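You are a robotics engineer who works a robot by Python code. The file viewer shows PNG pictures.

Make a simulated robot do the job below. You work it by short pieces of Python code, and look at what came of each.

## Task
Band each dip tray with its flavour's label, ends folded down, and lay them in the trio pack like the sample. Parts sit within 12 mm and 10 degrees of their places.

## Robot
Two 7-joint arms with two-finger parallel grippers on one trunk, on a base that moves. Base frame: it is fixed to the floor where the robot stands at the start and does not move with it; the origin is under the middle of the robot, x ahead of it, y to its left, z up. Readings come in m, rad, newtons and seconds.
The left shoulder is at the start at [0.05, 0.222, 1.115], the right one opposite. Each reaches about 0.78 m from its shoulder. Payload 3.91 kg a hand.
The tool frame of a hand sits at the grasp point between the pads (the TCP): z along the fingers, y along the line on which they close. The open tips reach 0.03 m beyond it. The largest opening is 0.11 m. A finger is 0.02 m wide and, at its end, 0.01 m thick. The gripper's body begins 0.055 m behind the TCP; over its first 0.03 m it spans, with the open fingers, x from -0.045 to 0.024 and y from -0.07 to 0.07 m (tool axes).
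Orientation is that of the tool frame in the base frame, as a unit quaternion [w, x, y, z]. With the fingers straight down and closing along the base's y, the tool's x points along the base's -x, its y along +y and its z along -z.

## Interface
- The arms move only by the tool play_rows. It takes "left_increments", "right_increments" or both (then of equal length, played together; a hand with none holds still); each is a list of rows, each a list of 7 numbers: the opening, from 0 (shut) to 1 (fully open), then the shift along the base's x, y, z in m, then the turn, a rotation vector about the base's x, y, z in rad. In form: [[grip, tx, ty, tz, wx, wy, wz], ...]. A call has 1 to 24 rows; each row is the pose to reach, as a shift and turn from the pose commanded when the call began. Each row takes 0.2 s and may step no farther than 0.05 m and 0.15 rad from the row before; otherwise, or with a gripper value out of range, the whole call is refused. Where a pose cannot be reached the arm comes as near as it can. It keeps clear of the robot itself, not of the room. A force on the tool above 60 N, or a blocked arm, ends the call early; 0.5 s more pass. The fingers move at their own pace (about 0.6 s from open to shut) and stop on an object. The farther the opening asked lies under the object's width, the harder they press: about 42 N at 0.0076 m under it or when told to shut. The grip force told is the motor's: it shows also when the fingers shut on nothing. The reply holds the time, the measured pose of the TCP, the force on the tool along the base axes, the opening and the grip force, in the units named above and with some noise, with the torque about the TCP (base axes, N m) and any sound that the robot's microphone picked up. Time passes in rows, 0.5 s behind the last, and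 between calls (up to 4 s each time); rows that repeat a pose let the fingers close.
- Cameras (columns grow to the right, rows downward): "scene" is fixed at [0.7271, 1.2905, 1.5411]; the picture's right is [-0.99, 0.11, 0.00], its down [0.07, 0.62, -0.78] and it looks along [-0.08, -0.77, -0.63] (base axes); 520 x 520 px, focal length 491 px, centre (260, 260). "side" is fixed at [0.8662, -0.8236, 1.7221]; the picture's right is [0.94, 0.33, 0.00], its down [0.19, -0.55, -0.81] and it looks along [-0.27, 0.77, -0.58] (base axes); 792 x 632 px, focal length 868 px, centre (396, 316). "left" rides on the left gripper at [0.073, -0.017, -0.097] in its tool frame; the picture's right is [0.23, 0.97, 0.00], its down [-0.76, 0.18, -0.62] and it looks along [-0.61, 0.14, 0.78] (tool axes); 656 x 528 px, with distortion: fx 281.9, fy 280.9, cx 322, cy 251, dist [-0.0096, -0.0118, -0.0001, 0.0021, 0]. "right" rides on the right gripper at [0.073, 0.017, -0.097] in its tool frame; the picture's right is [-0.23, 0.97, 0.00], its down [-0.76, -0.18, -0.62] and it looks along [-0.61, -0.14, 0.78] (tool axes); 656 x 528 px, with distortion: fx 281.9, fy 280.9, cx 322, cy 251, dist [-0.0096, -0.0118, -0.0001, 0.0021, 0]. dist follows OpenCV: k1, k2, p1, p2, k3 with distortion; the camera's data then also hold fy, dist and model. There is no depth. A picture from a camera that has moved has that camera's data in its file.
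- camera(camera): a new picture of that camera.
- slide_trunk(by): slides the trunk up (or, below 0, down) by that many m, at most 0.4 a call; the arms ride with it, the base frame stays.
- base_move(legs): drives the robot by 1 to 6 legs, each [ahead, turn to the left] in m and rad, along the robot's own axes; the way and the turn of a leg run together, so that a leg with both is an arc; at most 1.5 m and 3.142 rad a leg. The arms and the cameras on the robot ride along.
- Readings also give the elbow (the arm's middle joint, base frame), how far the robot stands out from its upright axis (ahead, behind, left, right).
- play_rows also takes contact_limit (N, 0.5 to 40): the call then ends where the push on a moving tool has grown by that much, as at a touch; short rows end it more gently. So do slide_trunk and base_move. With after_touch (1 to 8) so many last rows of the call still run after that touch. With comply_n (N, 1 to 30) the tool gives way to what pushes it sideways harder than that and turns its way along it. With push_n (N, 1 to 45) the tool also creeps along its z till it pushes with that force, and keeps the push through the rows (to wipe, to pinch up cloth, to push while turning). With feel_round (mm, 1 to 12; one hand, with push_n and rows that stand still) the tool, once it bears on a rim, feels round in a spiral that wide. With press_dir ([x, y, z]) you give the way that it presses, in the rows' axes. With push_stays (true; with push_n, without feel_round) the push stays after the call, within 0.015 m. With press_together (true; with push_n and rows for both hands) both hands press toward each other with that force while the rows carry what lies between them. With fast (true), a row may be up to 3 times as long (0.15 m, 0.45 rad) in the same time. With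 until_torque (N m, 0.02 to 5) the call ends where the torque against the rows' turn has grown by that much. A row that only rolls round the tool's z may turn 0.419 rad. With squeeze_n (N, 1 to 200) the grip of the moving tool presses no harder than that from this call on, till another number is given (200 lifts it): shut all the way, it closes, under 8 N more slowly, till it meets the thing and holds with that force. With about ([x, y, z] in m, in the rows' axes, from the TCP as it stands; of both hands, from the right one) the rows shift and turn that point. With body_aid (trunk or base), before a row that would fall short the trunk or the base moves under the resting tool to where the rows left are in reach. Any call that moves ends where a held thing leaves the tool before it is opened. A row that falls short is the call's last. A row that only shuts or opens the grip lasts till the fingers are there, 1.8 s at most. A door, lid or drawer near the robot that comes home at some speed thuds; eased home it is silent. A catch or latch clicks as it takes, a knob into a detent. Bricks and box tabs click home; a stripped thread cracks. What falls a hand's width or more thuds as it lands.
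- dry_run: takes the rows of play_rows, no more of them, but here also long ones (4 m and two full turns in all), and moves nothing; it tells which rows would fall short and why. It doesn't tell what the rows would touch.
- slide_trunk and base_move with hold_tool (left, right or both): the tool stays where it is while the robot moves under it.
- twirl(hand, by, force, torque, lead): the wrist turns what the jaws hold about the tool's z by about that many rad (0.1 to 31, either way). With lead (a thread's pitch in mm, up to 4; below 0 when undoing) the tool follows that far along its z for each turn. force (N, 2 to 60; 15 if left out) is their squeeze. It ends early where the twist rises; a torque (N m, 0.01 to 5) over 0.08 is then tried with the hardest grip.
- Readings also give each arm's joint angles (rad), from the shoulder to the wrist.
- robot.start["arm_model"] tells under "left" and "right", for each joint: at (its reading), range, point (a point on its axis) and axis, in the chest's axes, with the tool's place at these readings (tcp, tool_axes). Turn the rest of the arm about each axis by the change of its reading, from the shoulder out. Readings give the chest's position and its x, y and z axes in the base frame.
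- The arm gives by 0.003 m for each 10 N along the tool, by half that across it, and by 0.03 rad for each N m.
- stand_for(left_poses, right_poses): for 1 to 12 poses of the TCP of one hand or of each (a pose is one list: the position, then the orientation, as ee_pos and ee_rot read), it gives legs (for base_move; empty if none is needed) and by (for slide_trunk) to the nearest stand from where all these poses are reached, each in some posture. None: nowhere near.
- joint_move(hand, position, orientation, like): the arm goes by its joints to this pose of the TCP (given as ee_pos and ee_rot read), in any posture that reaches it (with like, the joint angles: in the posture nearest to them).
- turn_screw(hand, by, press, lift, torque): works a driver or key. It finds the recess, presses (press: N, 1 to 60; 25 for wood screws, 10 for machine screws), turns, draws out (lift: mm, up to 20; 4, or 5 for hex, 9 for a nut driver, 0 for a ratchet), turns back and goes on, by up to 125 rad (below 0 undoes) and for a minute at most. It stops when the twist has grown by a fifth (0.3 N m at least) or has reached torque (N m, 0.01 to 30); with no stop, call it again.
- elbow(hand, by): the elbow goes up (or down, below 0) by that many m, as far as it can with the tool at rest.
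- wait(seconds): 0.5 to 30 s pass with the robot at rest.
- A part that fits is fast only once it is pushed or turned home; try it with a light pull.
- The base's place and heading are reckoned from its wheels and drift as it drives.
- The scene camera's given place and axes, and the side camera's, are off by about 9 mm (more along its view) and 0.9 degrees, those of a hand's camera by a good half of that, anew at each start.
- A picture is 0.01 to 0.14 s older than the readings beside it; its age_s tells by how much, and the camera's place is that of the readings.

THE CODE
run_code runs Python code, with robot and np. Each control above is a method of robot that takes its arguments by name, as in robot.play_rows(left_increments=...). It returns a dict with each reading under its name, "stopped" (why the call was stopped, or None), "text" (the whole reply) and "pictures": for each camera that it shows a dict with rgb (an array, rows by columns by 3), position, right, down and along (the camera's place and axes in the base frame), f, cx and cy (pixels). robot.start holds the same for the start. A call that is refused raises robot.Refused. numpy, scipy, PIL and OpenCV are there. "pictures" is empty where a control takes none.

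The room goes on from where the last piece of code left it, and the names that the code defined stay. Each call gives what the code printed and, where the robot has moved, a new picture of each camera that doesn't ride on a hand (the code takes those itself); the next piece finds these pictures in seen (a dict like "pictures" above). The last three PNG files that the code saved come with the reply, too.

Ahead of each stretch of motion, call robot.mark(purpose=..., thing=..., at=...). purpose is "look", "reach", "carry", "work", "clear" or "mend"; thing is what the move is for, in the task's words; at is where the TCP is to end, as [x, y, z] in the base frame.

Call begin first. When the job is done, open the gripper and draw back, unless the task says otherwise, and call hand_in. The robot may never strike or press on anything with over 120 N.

Request:
begin()

```text
The code runs in /workdir/runs/start0.
clock: 0.0
left_ee_pos: [0.3938, 0.0862, 1.0503]
left_ee_rot: [0.0, 0.0, 1.0, 0.0]
left_force: [0.0, -0.1, -0.1]
left_wrist_torque: [-0.01, -0.01, -0.01]
left_grip_width: 0.1101
left_grasp_force: 0.1
left_joint angles: [1.929, 0.536, -1.585, 1.822, -1.23, 1.656, -1.841]
left_elbow: [0.3014, 0.3574, 1.2087]
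right_ee_pos: [0.2869, -0.1875, 1.1194]
right_ee_rot: [0.0, 0.0, 1.0, 0.0]
right_force: [-0.5, 0.2, 0.8]
right_wrist_torque: [0.0, 0.01, 0.0]
right_grip_width: 0.1098
right_grasp_force: 0.0
right_joint angles: [2.066, 0.935, -1.353, 2.178, -0.949, 1.878, -1.765]
right_elbow: [0.2189, -0.4499, 1.212]
trunk travel left (down, up): [-0.357, 0.125]
robot x, y, heading: [-0.0013, 0.0006, 0.003]
stands out: [0.439, 0.293, 0.413, 0.513]
chest position: [-0.0001, -0.0001, 1.1153]
chest axes: [[1.0, 0.0, 0.0], [0.0, 1.0, 0.0], [0.0, 0.0, 1.0]]
at 0 s; pictures: scene, side
```

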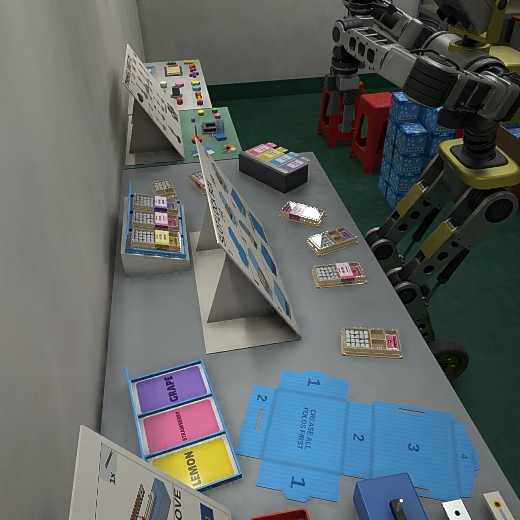

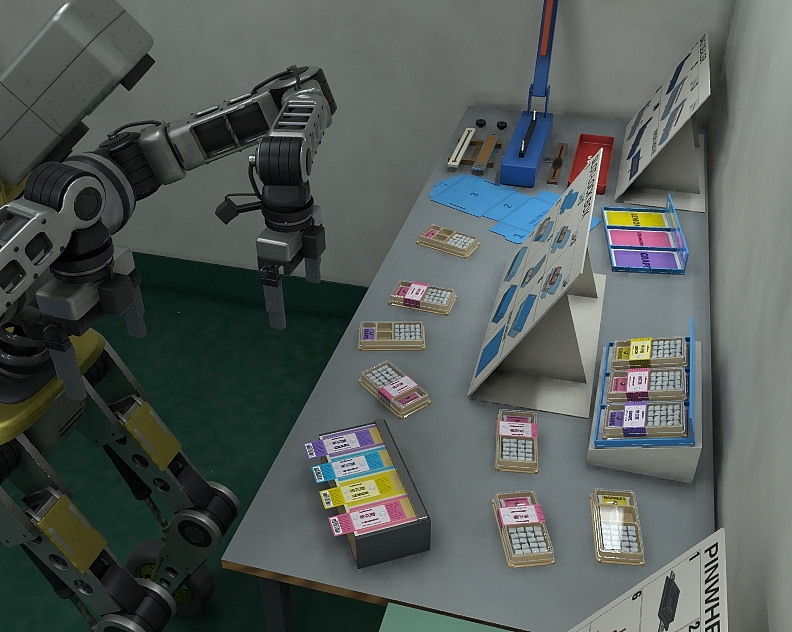

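```python
import cv2, json
from PIL import Image
print(robot.start.keys())
print(robot.start['text'])
P = robot.start['pictures']
for k,v in P.items():
    print(k, {a:(b if a!='rgb' else b.shape) for a,b in v.items()})
def save(img,name,scale=1,crop=None):
    if crop is not None:
        x0,y0,x1,y1=crop
        img=img[y0:y1,x0:x1]
    img=np.ascontiguousarray(img).astype(np.uint8)
    if scale!=1:
        img=cv2.resize(img,None,fx=scale,fy=scale,interpolation=cv2.INTER_CUBIC)
    Image.fromarray(img).save(name)
L=robot.camera(camera='left'); R=robot.camera(camera='right')
print(L.keys())
save(L['pictures']['left']['rgb'],'l.png',2)
save(R['pictures']['right']['rgb'],'r.png',2)
save(P['side']['rgb'],'s.png',3,(280,280,730,600))
print(robot.start['arm_model'])
```

```text
dict_keys(['stopped', 'text', 'clock', 'left_ee_pos', 'left_ee_rot', 'left_force', 'left_wrist_torque', 'left_grip_width', 'left_grasp_force', 'left_joint angles', 'left_elbow', 'right_ee_pos', 'right_ee_rot', 'right_force', 'right_wrist_torque', 'right_grip_width', 'right_grasp_force', 'right_joint angles', 'right_elbow', 'trunk travel left (down, up)', 'robot x, y, heading', 'stands out', 'chest position', 'chest axes', 'pictures', 'arm_model'])
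clock: 0.0
left_ee_pos: [0.3938, 0.0862, 1.0503]
left_ee_rot: [0.0, 0.0, 1.0, 0.0]
left_force: [0.0, -0.1, -0.1]
left_wrist_torque: [-0.01, -0.01, -0.01]
left_grip_width: 0.1101
left_grasp_force: 0.1
left_joint angles: [1.929, 0.536, -1.585, 1.822, -1.23, 1.656, -1.841]
left_elbow: [0.3014, 0.3574, 1.2087]
right_ee_pos: [0.2869, -0.1875, 1.1194]
right_ee_rot: [0.0, 0.0, 1.0, 0.0]
right_force: [-0.5, 0.2, 0.8]
right_wrist_torque: [0.0, 0.01, 0.0]
right_grip_width: 0.1098
right_grasp_force: 0.0
right_joint angles: [2.066, 0.935, -1.353, 2.178, -0.949, 1.878, -1.765]
right_elbow: [0.2189, -0.4499, 1.212]
trunk travel left (down, up): [-0.357, 0.125]
robot x, y, heading: [-0.0013, 0.0006, 0.003]
stands out: [0.439, 0.293, 0.413, 0.513]
chest position: [-0.0001, -0.0001, 1.1153]
chest axes: [[1.0, 0.0, 0.0], [0.0, 1.0, 0.0], [0.0, 0.0, 1.0]]
scene {'position': array([0.7271, 1.2905, 1.5411]), 'right': array([-0.9942,  0.1078,  0.    ]), 'down': array([ 0.0677,  0.6244, -0.7782]), 'along': array([-0.0839, -0.7737, -0.628 ]), 'f': 491.3, 'cx': 260.0, 'cy': 260.0, 'age_s': 0.042, 'rgb': (520, 520, 3)}
right {'position': array([ 0.2126, -0.1705,  1.2167]), 'right': array([0.2277, 0.9737, 0.0014]), 'down': array([ 0.7617, -0.1789,  0.6227]), 'along': array([ 0.6066, -0.1407, -0.7825]), 'f': 281.9, 'cx': 322.0, 'cy': 251.0, 'fy': 280.9, 'dist': array([-0.0096, -0.0118, -0.0001,  0.0021,  0.    ]), 'model': 'radial', 'age_s': 0.048, 'rgb': (528, 656, 3)}
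left {'position': array([0.3199, 0.0697, 1.147 ]), 'right': array([-0.2291,  0.9735, -0.0013]), 'down': array([0.7618, 0.1801, 0.6222]), 'along': array([ 0.6059,  0.1416, -0.7828]), 'f': 281.9, 'cx': 322.0, 'cy': 251.0, 'fy': 280.9, 'dist': array([-0.0096, -0.0118, -0.0001,  0.0021,  0.    ]), 'model': 'radial', 'age_s': 0.031, 'rgb': (528, 656, 3)}
side {'position': array([ 0.8662, -0.8236,  1.7221]), 'right': array([0.9438, 0.3304, 0.    ]), 'down': array([ 0.1932, -0.5519, -0.8112]), 'along': array([-0.2681,  0.7656, -0.5848]), 'f': 868.2, 'cx': 396.0, 'cy': 316.0, 'age_s': 0.051, 'rgb': (632, 792, 3)}
dict_keys(['stopped', 'text', 'taken', 'pictures'])
{'left': {'at': [1.92894, 0.53669, -1.58528, 1.82265, -1.23011, 1.65562, -1.8415], 'range': [[-1.15192, 2.96706], [-0.40143, 2.56563], [-2.56563, 2.56563], [0.03491, 2.51327], [-2.86234, 2.86234], [-2.00713, 2.00713], [-3.00197, 3.00197]], 'point': [[0.05, 0.1578, 0.0], [0.05, 0.2222, 0.0], [0.1219, 0.2679, 0.0269], [0.2992, 0.3572, 0.093], [0.3419, 0.2744, 0.1075], [0.3944, 0.0865, 0.1242], [0.3944, 0.0864, 0.0692]], 'axis': [[0.0, -1.0, 0.0], [-0.3506, 0.0, 0.9365], [-0.8049, -0.5113, -0.3013], [0.3436, 0.0125, -0.939], [-0.268, 0.9596, -0.0853], [0.9631, 0.269, 0.0002], [-0.0003, 0.0006, 1.0]], 'slides': [False, False, False, False, False, False, False], 'tcp': [0.3945, 0.0863, -0.0658], 'tool_axes': [[-1.0, -0.0017, -0.0003], [-0.0017, 1.0, -0.0006], [0.0003, -0.0006, -1.0]]}, 'right': {'at': [2.06682, 0.9348, -1.35211, 2.17817, -0.95016, 1.87763, -1.76505], 'range': [[-1.15192, 2.96706], [-0.40143, 2.56563], [-2.56563, 2.56563], [0.03491, 2.51327], [-2.86234, 2.86234], [-2.00713, 2.00713], [-3.00197, 3.00197]], 'point': [[0.05, -0.1578, 0.0], [0.05, -0.2222, 0.0], [0.0966, -0.2941, 0.0252], [0.2172, -0.45, 0.0954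], [0.2495, -0.3704, 0.1344], [0.2856, -0.1873, 0.1935], [0.2856, -0.1873, 0.1385]], 'axis': [[0.0, -1.0, 0.0], [0.4759, 0.0, -0.8795], [0.5225, -0.8044, 0.2827], [-0.6181, -0.1289, 0.7755], [0.1842, 0.9353, 0.3022], [-0.9812, 0.1932, 0.0], [0.0, 0.0002, -1.0]], 'slides': [False, False, False, False, False, False, False], 'tcp': [0.2856, -0.1872, 0.0035], 'tool_axes': [[-1.0, 0.0002, 0.0], [0.0002, 1.0, 0.0002], [0.0, 0.0002, -1.0]]}}
at 0 s; pictures: l.png, r.png, s.png
```

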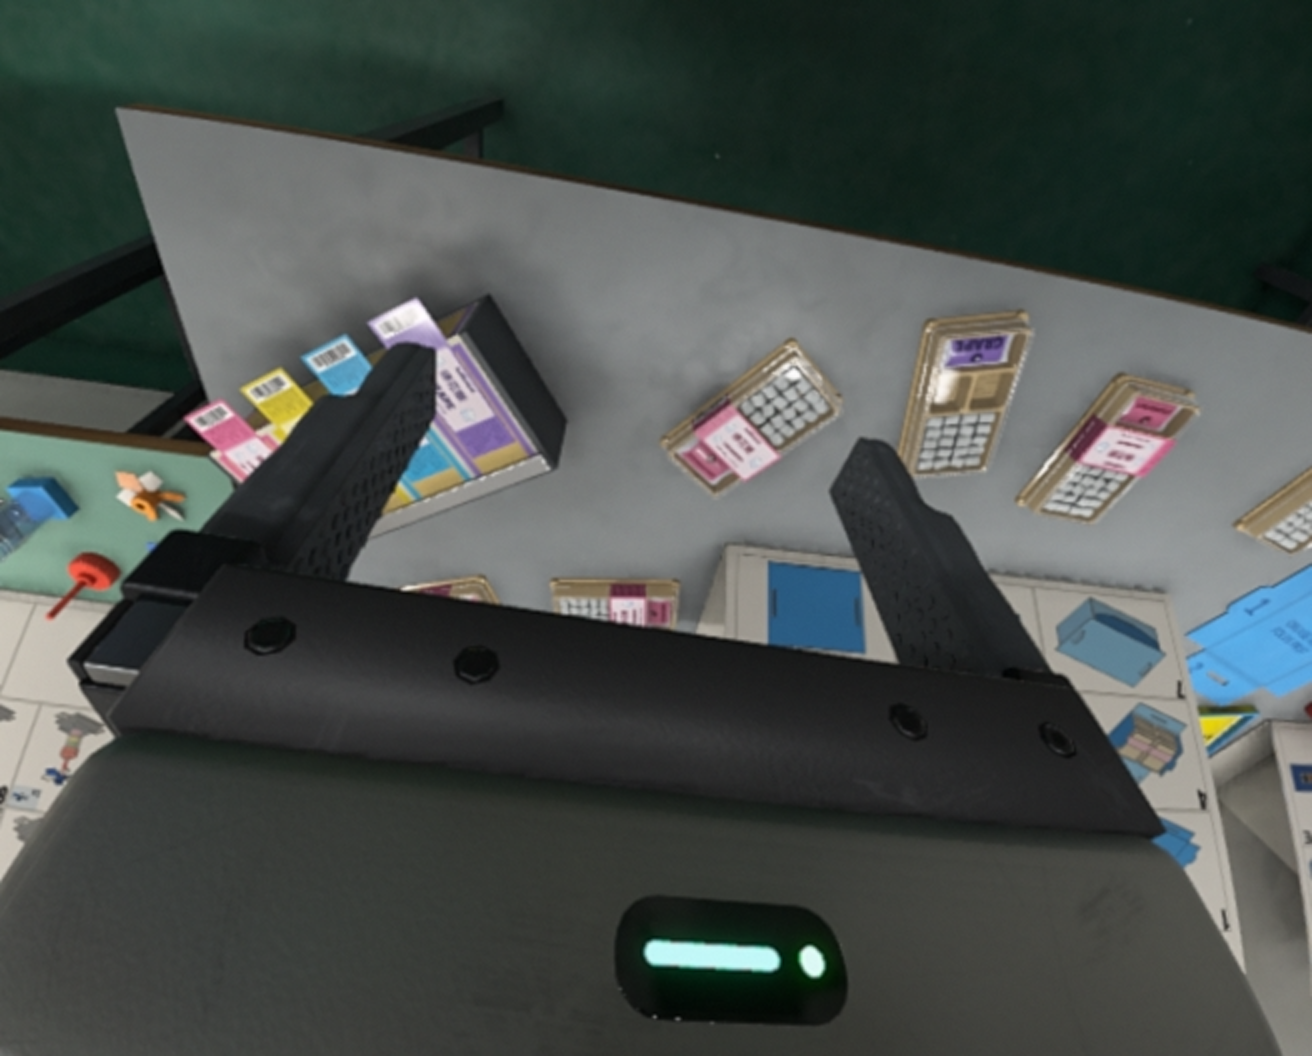

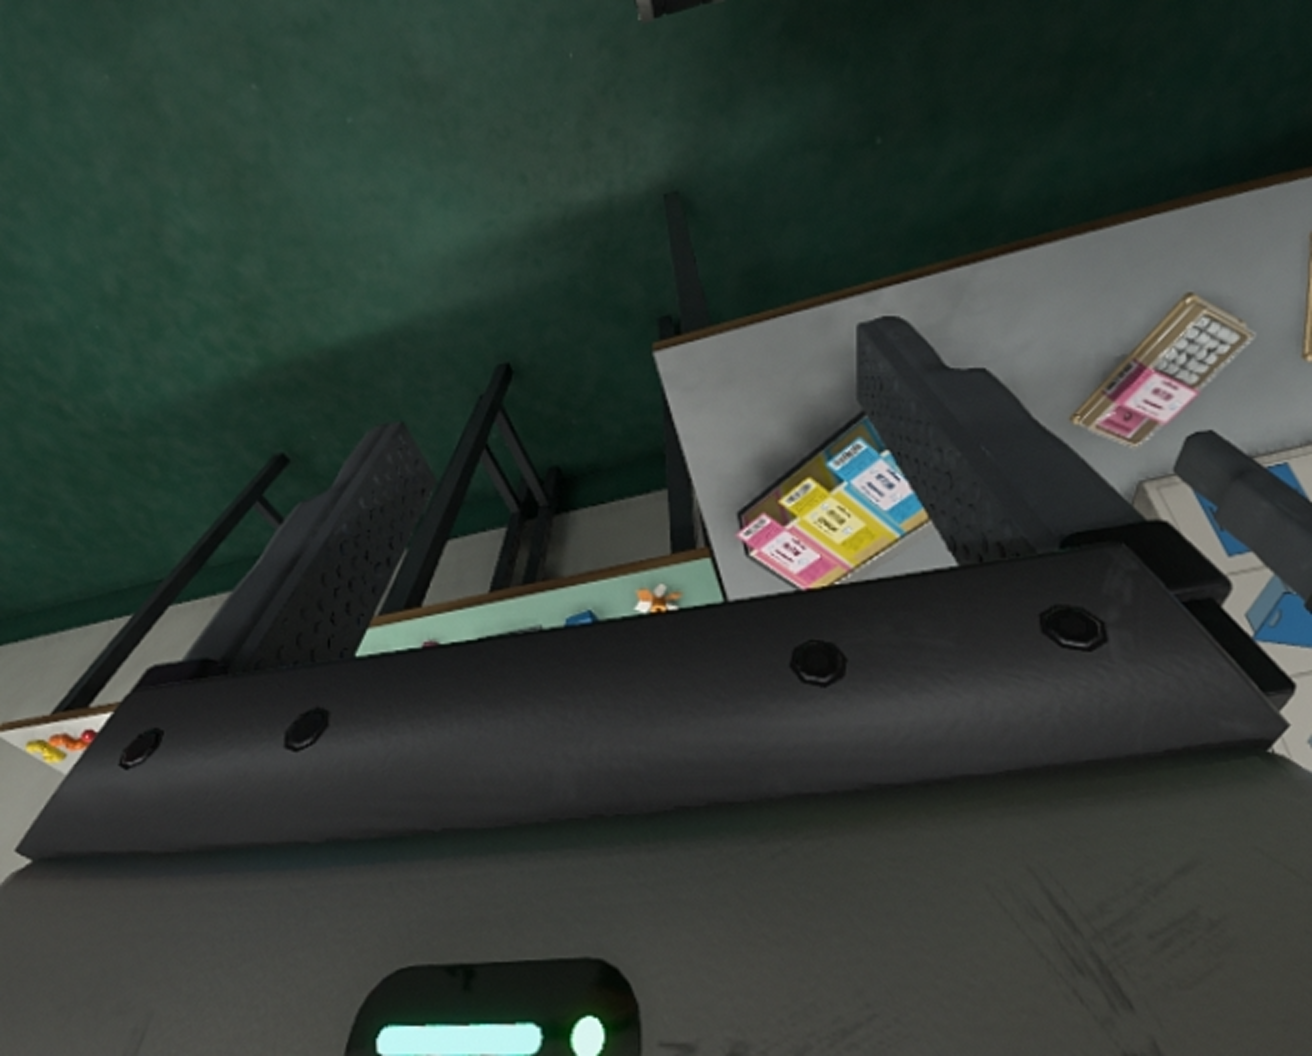

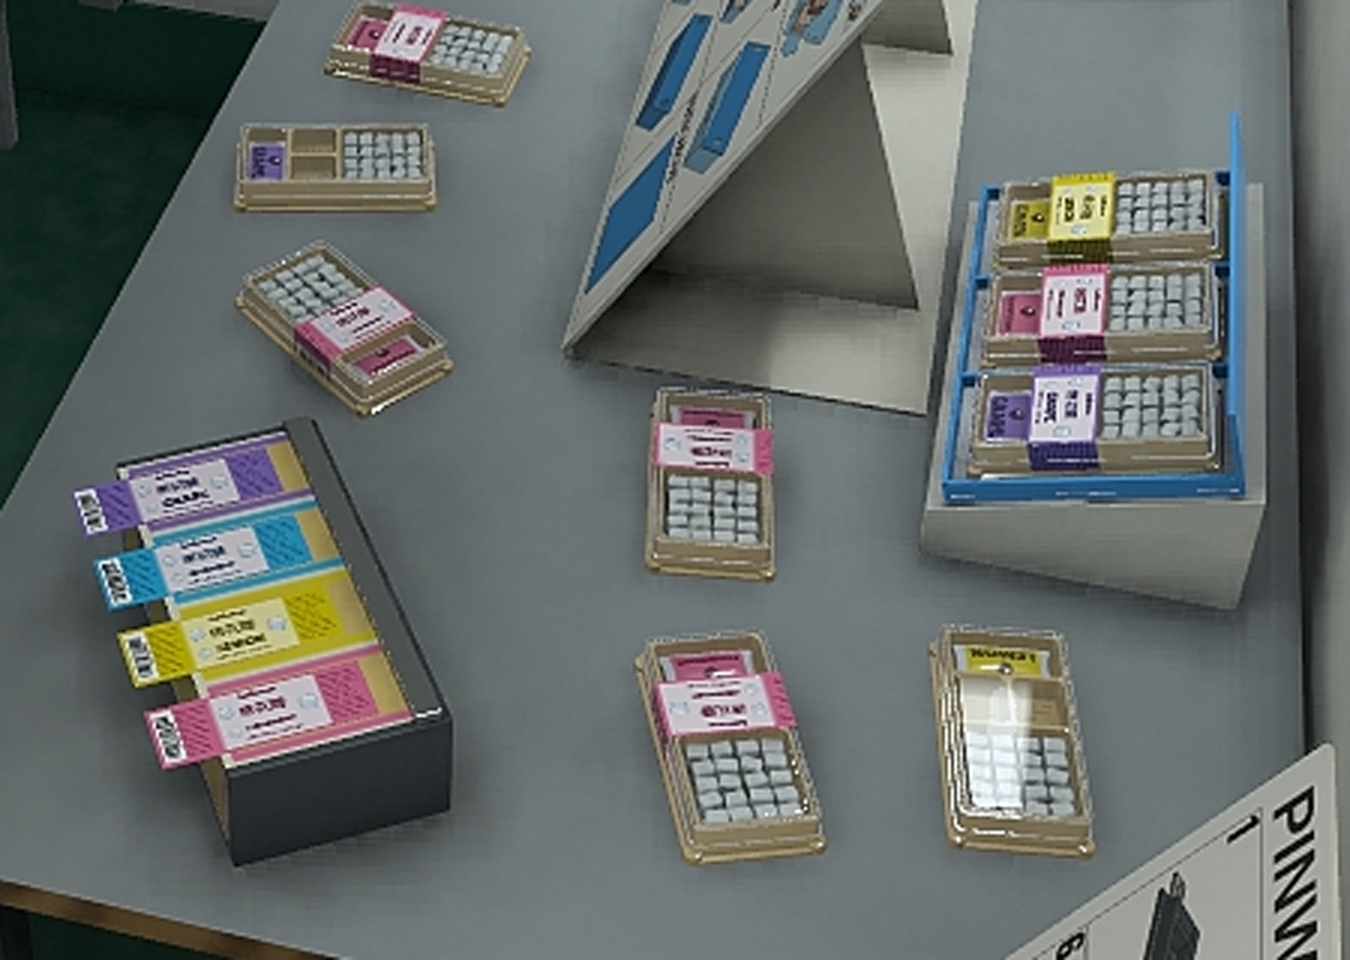

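```python
def avg(cam,n=8):
    ims=[robot.camera(camera=cam)['pictures'][cam] for i in range(n)]
    d=dict(ims[-1]); d['rgb']=np.mean([i['rgb'].astype(float) for i in ims],0).round().astype(np.uint8)
    for k in ['position','right','down','along']:
        d[k]=np.mean([i[k] for i in ims],0)
    return d
S0=avg('side'); C0=avg('scene'); L0=avg('left'); R0=avg('right')
save(S0['rgb'],'s.png',4,(380,130,720,360))
save(C0['rgb'],'c.png',4,(110,130,420,380))
save(C0['rgb'],'c2.png',5,(110,320,420,510))
```

```text
at 0 s; pictures: s.png, c.png, c2.png
```

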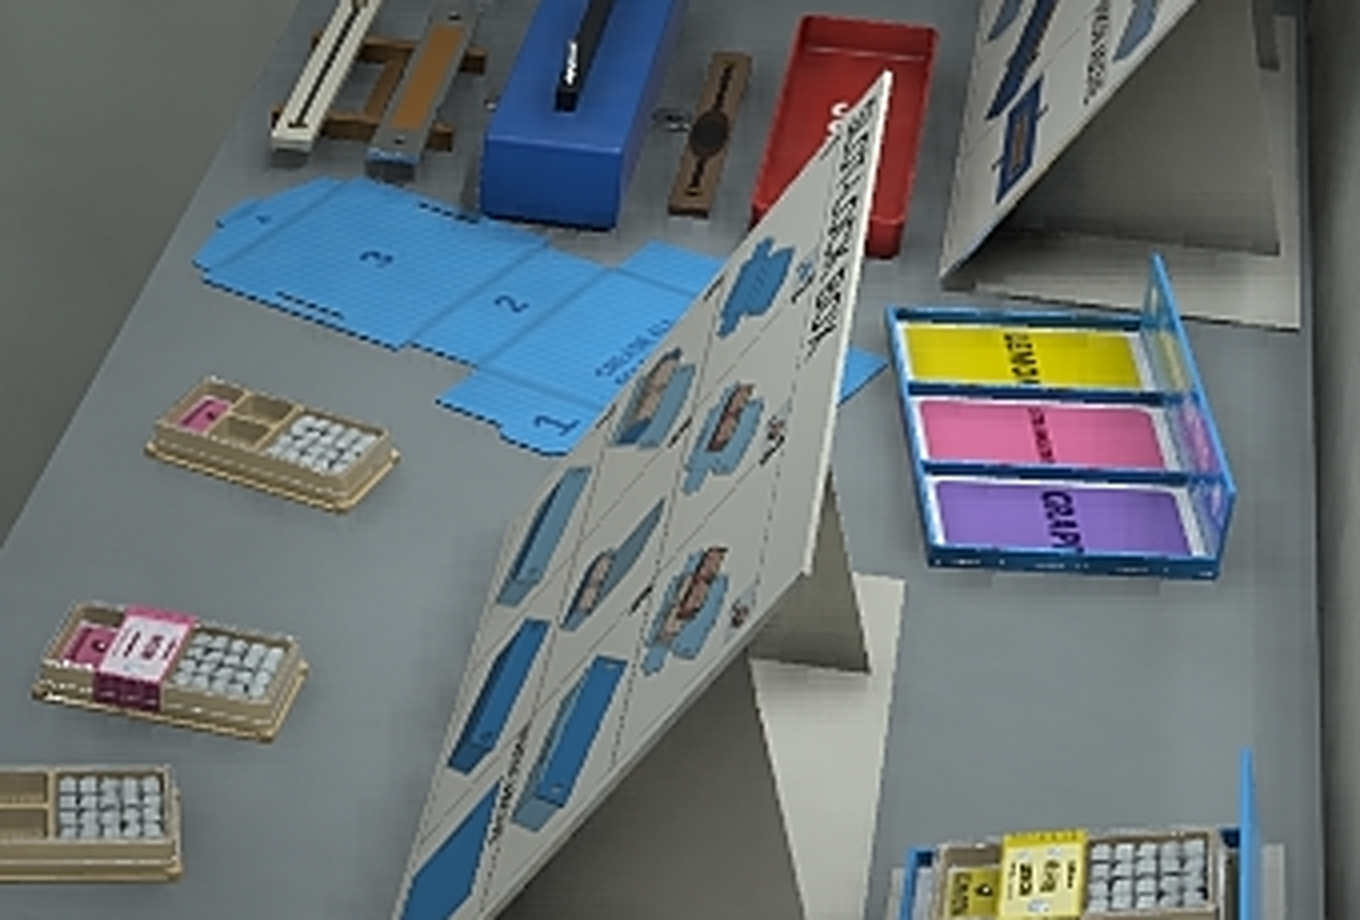

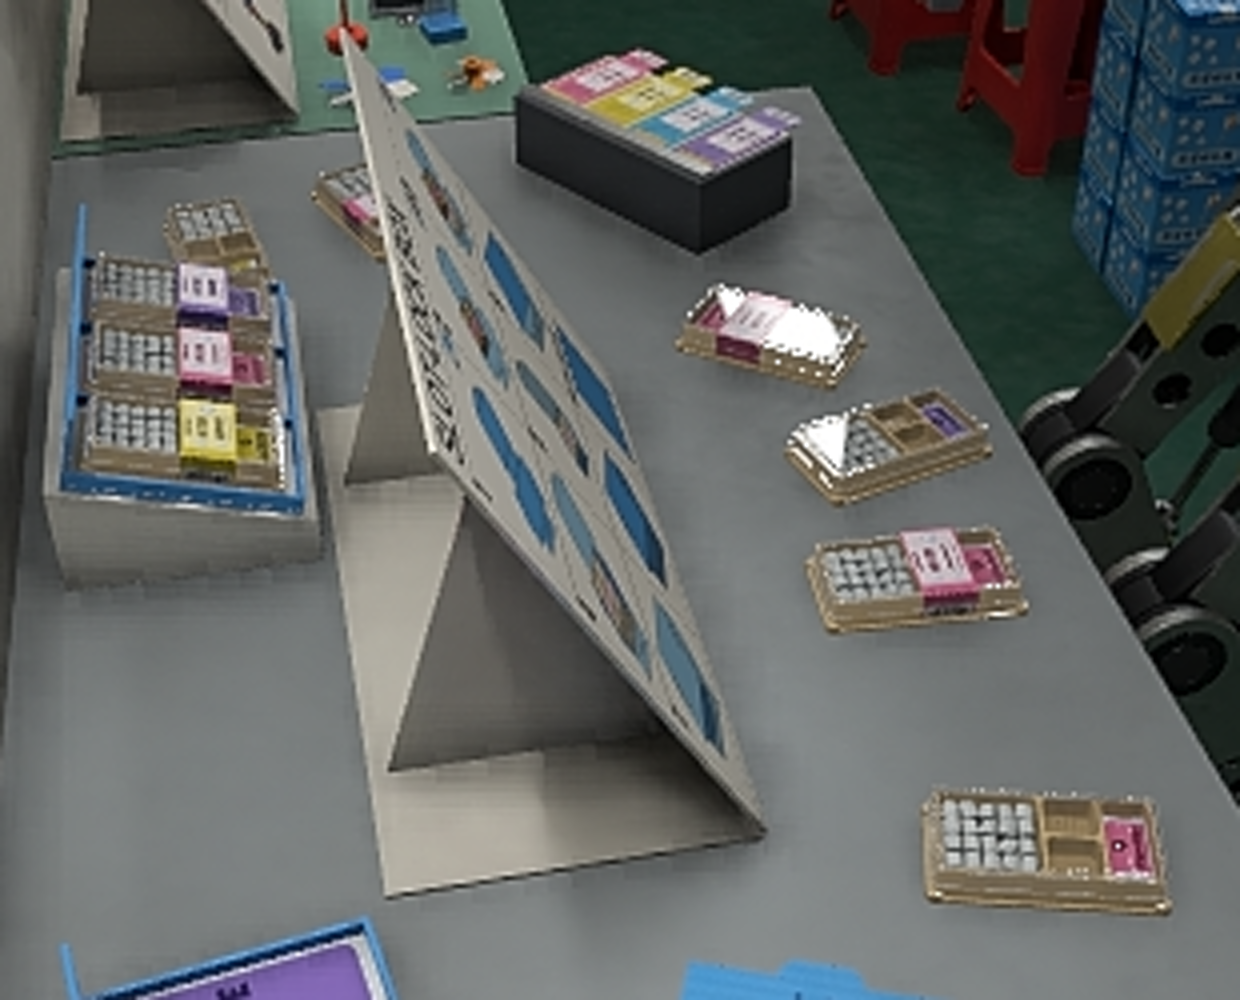

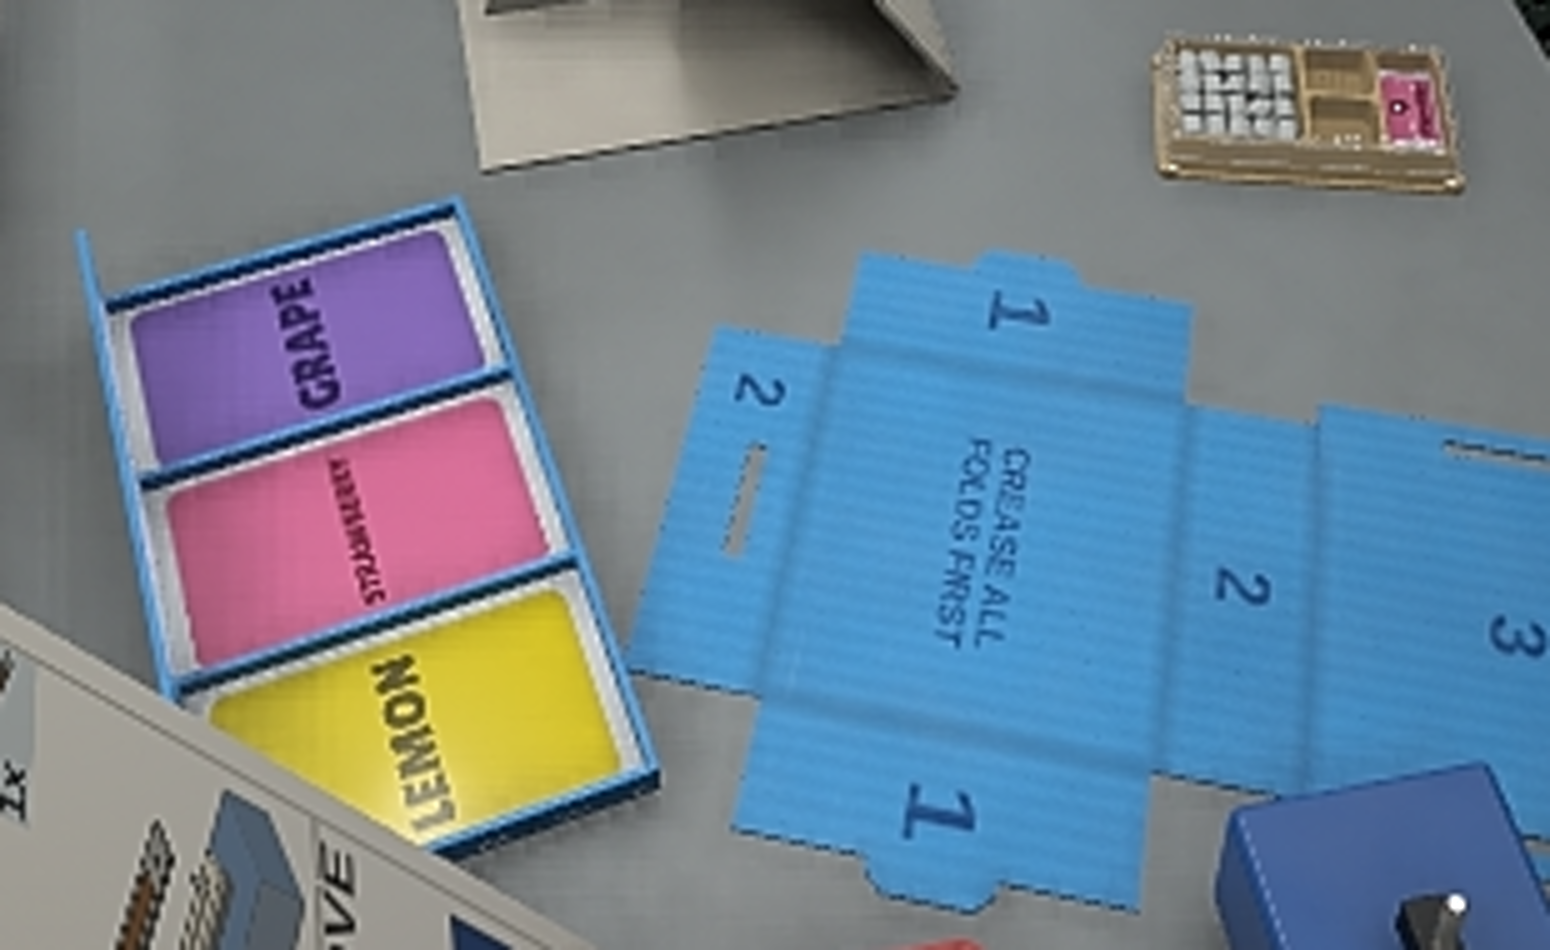

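```python
from scipy.spatial.transform import Rotation as Rot
def camR(c):
    M=np.stack([c['right'],c['down'],c['along']],1)
    u,s,vt=np.linalg.svd(M); return u@vt
def K(c): return np.array([[c['f'],0,c['cx']],[0,c.get('fy',c['f']),c['cy']],[0,0,1.]])
def ray(c,uv):
    uv=np.array(uv,float).reshape(-1,1,2)
    n=cv2.undistortPoints(uv,K(c),np.array(c.get('dist',np.zeros(5)),float)).reshape(-1,2)
    d=np.c_[n,np.ones(len(n))]@camR(c).T
    return d/np.linalg.norm(d,axis=1,keepdims=True)
def proj(c,X):
    X=np.array(X,float).reshape(-1,3)
    Y=(X-c['position'])@camR(c)
    x=Y[:,0]/Y[:,2]; y=Y[:,1]/Y[:,2]
    if 'dist' in c:
        k1,k2,p1,p2,k3=c['dist']; r2=np.minimum(x*x+y*y,3.5)
        s=1+k1*r2+k2*r2**2+k3*r2**3
        x,y=x*s+2*p1*x*y+p2*(r2+2*x*x), y*s+p1*(r2+2*y*y)+2*p2*x*y
    out=np.c_[c['f']*x+c['cx'],c.get('fy',c['f'])*y+c['cy']]
    out[Y[:,2]<=0.005]=-1e4
    return out
def onz(c,uv,z):
    d=ray(c,uv); t=(z-c['position'][2])/d[:,2]
    return c['position']+d*t[:,None]
def tri(obs):
    A=np.zeros((3,3)); b=np.zeros(3)
    for c,uv in obs:
        d=ray(c,uv)[0]; M=np.eye(3)-np.outer(d,d); A+=M; b+=M@c['position']
    X=np.linalg.solve(A,b)
    return X,[np.round(proj(c,X)[0]-np.array(uv),1) for c,uv in obs]
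np.set_printoptions(precision=4,suppress=True,linewidth=150)
print('table corner',tri([(S0,(222,561)),(C0,(312,152)),(L0,(58.5,54)),(R0,(327,175))]))
print('card corner',tri([(S0,(468,398)),(L0,(363,272)),(R0,(570,240))]))
def zoom(c,name,crop,scale,grid=10,pts=None,lines=None):
    img=c['rgb'] if isinstance(c,dict) else c
    x0,y0,x1,y1=crop
    im=cv2.resize(np.ascontiguousarray(img[y0:y1,x0:x1]),None,fx=scale,fy=scale,interpolation=cv2.INTER_CUBIC)
    T=lambda p:(int(round((p[0]-x0+0.5)*scale)),int(round((p[1]-y0+0.5)*scale)))
    if grid:
        for x in range((x0//grid+1)*grid,x1,grid):
            p=T((x,y0)); cv2.line(im,(p[0],0),(p[0],8),(255,255,0),1); cv2.putText(im,str(x),(p[0]-12,20),0,0.4,(255,255,0),1)
        for y in range((y0//grid+1)*grid,y1,grid):
            p=T((x0,y)); cv2.line(im,(0,p[1]),(8,p[1]),(255,255,0),1); cv2.putText(im,str(y),(10,p[1]+4),0,0.4,(255,255,0),1)
    if pts is not None:
        for p in pts: cv2.circle(im,T(p),3,(255,0,0),1)
    if lines is not None:
        for l in lines:
            for a,b in zip(l[:-1],l[1:]):
                if a[0]>-5000 and b[0]>-5000: cv2.line(im,T(a),T(b),(0,255,0),1,cv2.LINE_AA)
    Image.fromarray(im).save(name)
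zoom(S0,'a.png',(295,410,445,575),8)
zoom(S0,'b.png',(580,310,715,490),8)
zoom(C0,'c.png',(230,130,330,200),12)
```

```text
table corner (array([ 0.3965, -0.2013,  0.7863]), [array([-5.5,  0.4]), array([-2.2, -0.7]), array([ 3.8, -1.7]), array([2.1, 0.1])])
card corner (array([0.6243, 0.2149, 0.7921]), [array([-1. ,  1.2]), array([1.1, 0.7]), array([-0.1,  0.6])])
at 0 s; pictures: a.png, b.png, c.png
```

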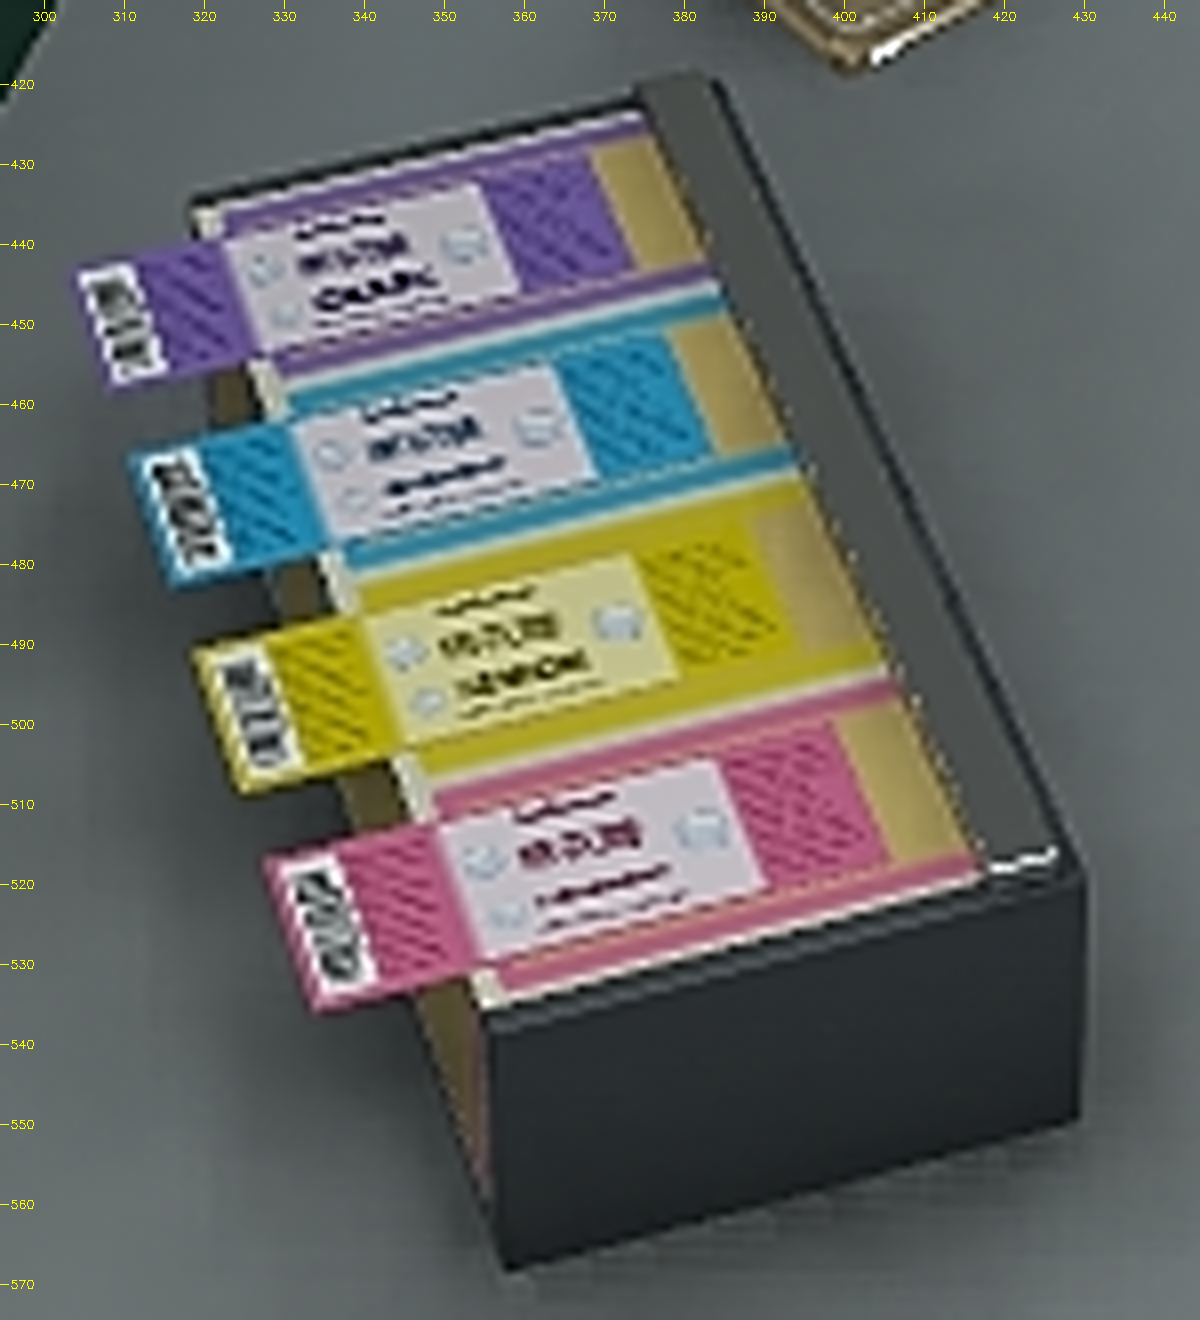

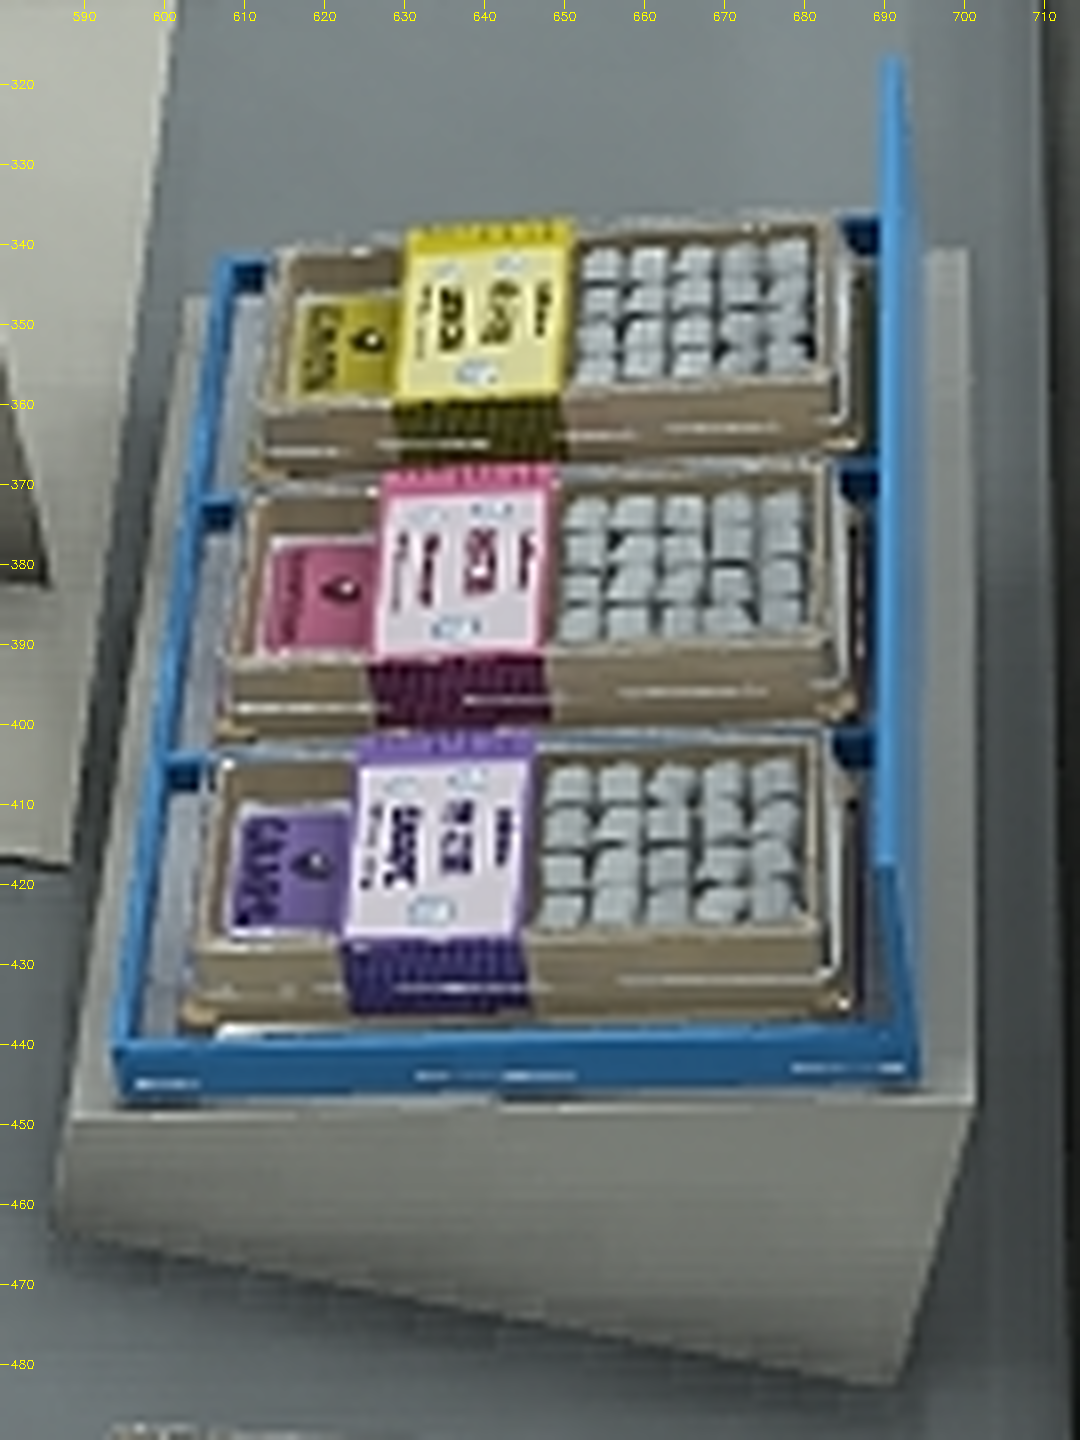

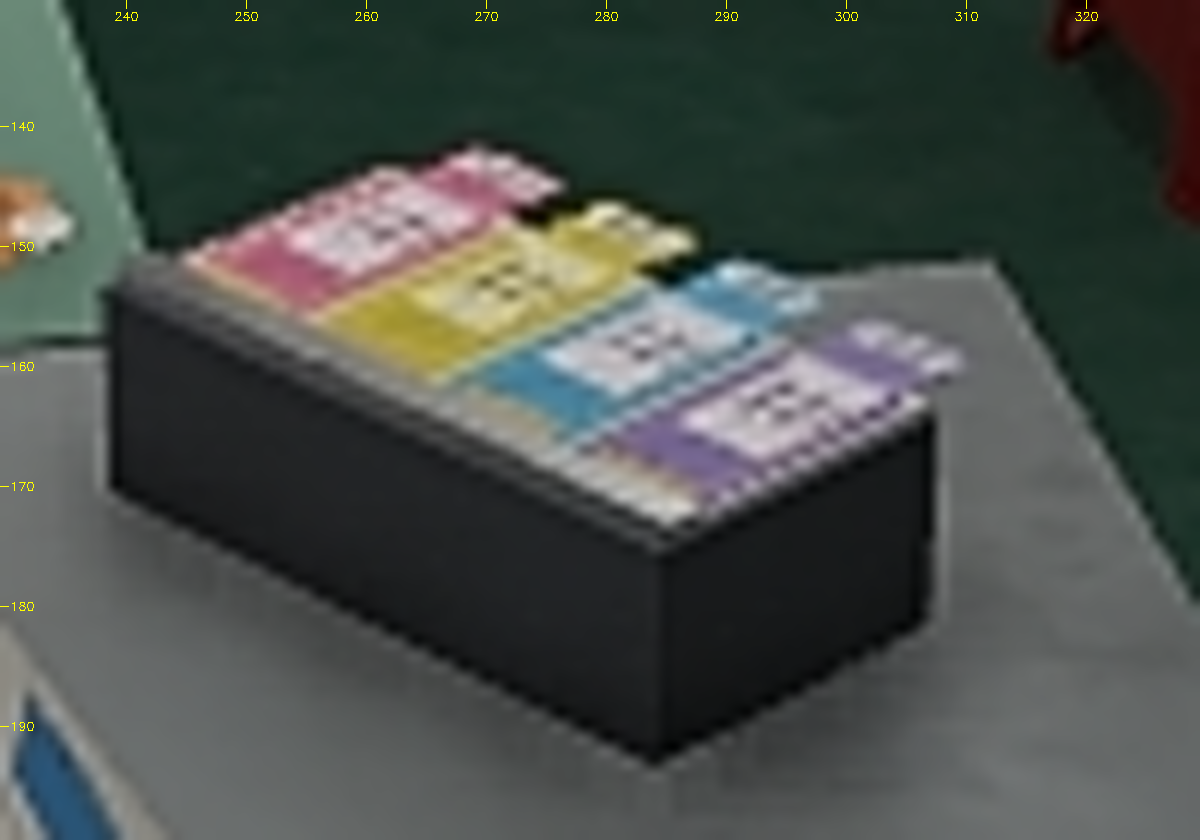

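```python
zoom(L0,'a.png',(45,40,300,280),5)
zoom(L0,'b.png',(320,140,656,380),4)
zoom(R0,'c.png',(315,130,656,310),4)
```

```text
at 0 s; pictures: a.png, b.png, c.png
```

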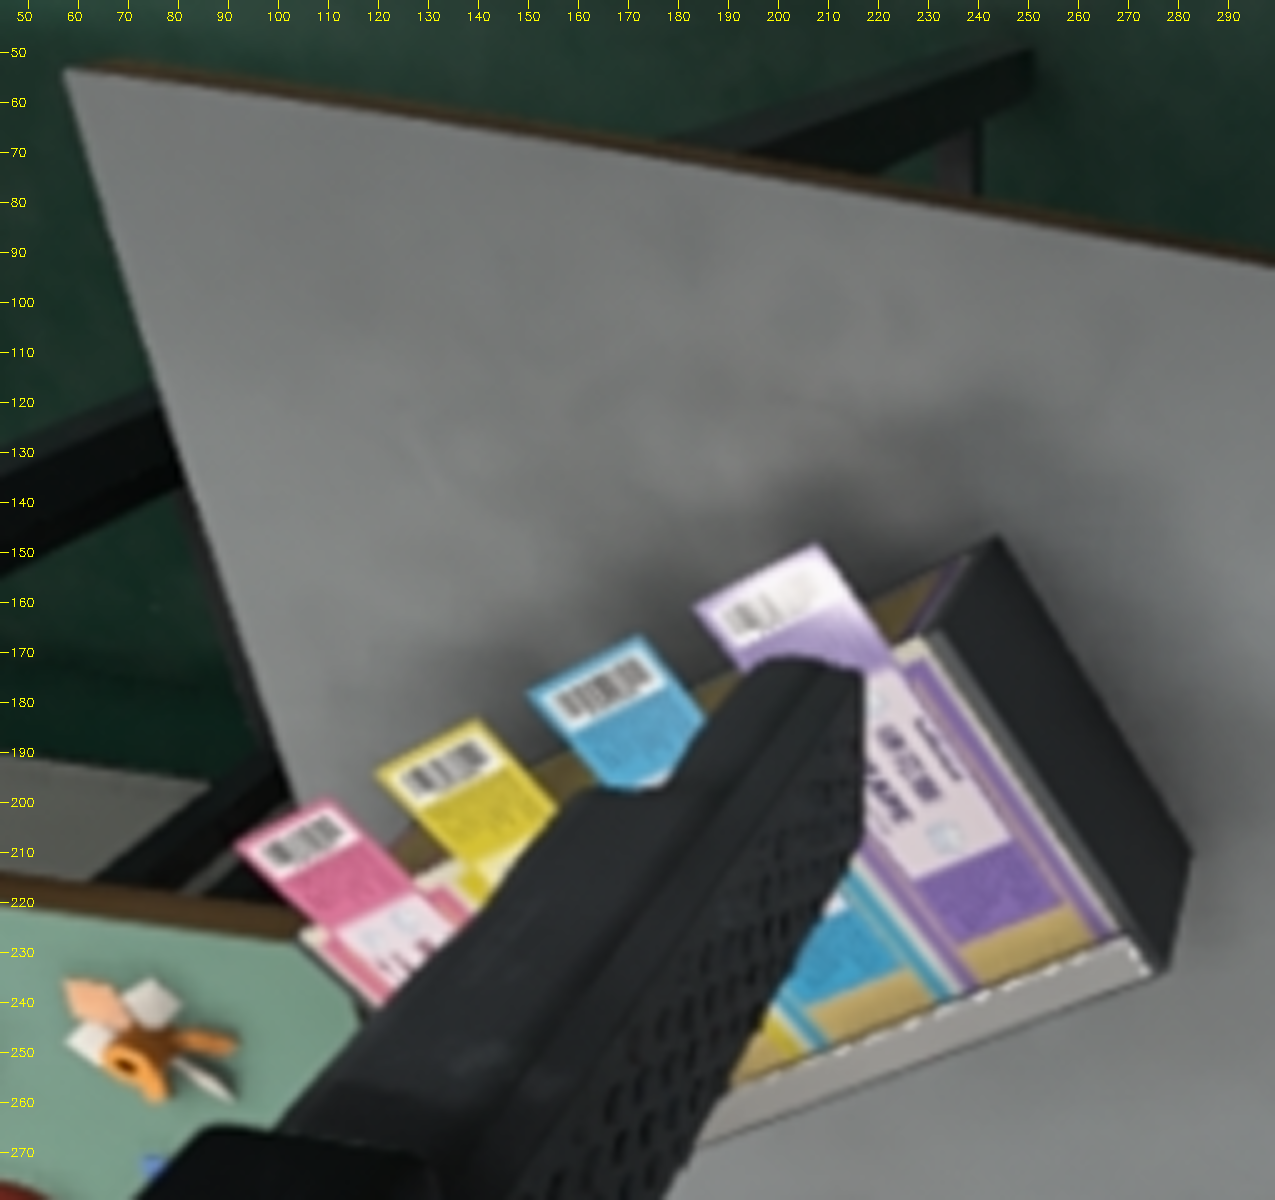

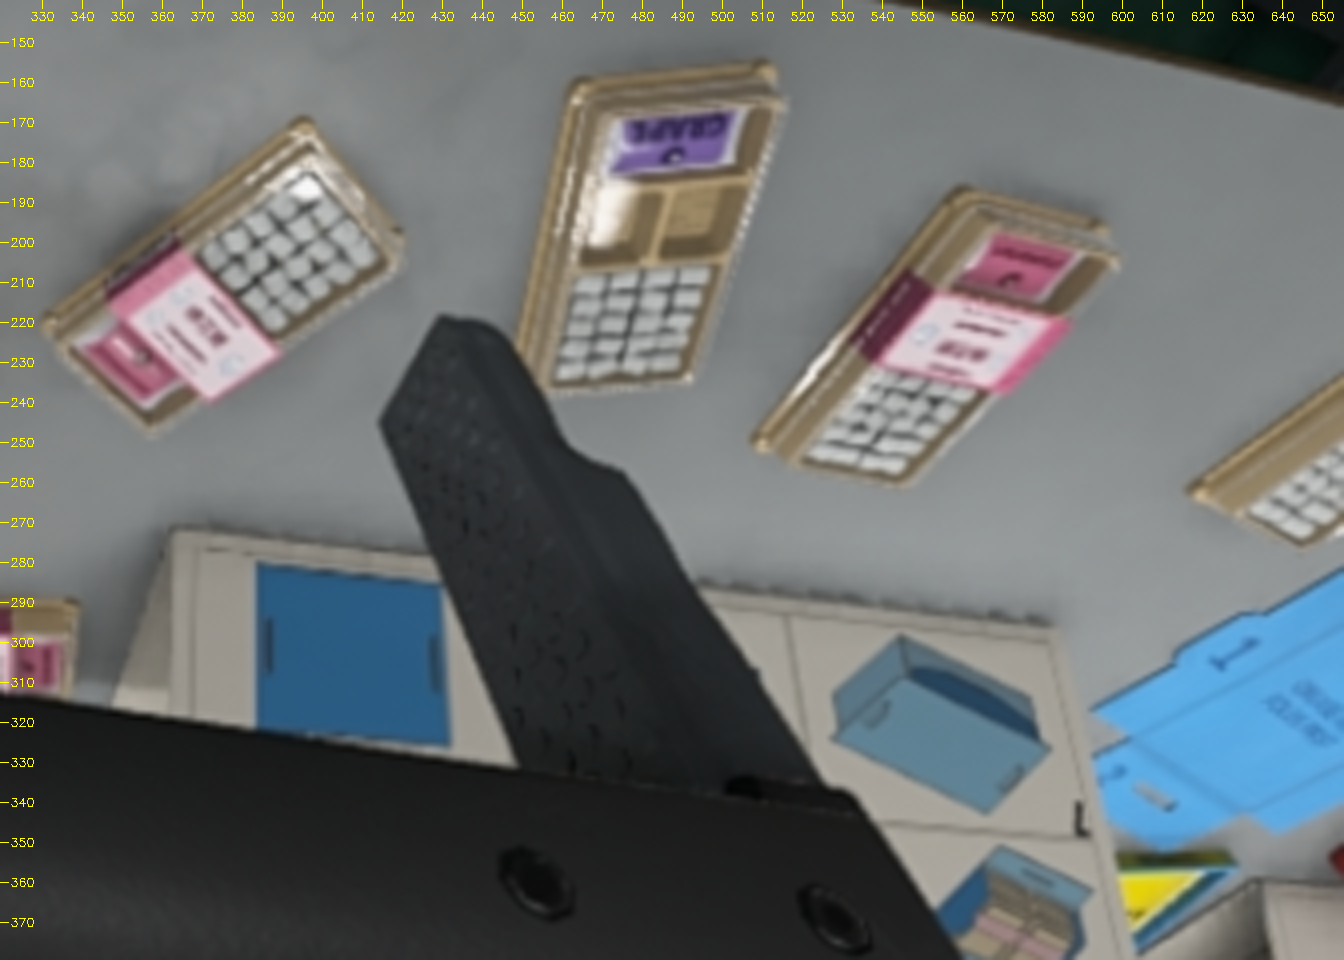

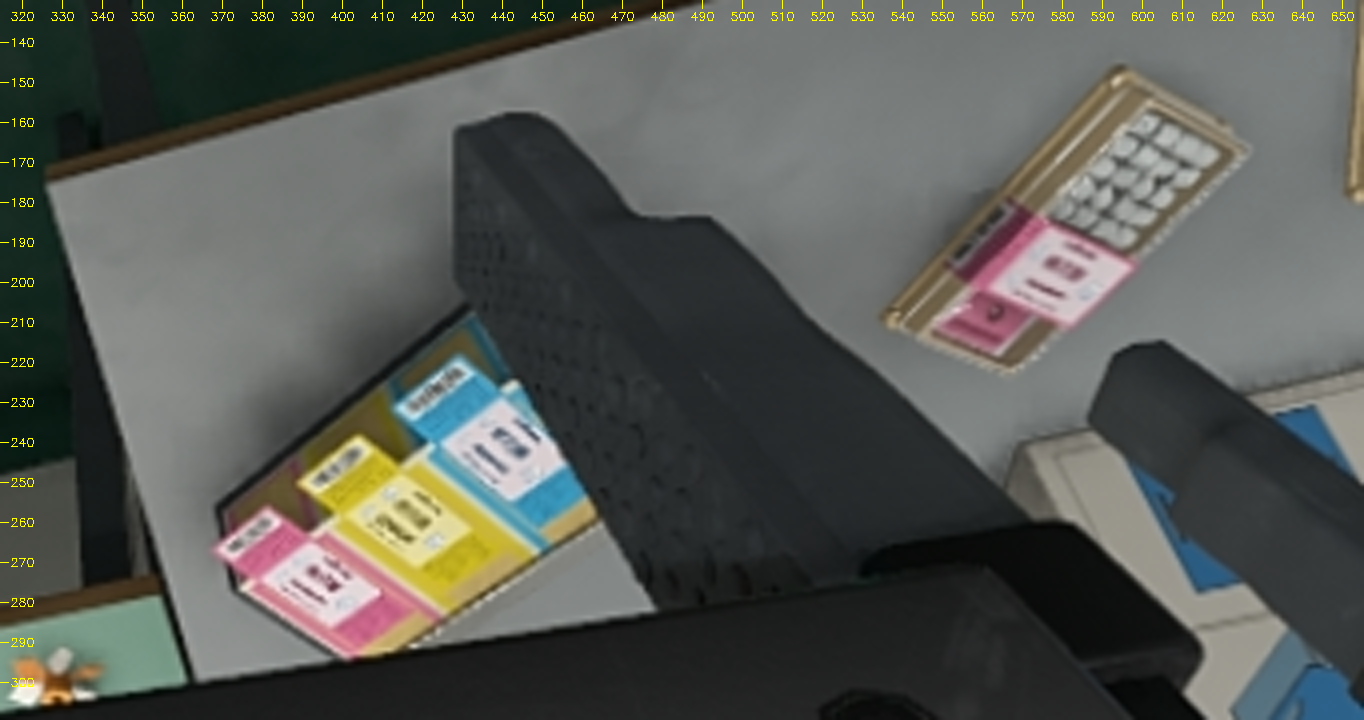

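```python
zoom(S0,'a.png',(345,270,505,430),8)
zoom(S0,'b.png',(405,160,565,290),8)
zoom(S0,'c.png',(480,400,680,580),7)
```

```text
at 0 s; pictures: a.png, b.png, c.png
```

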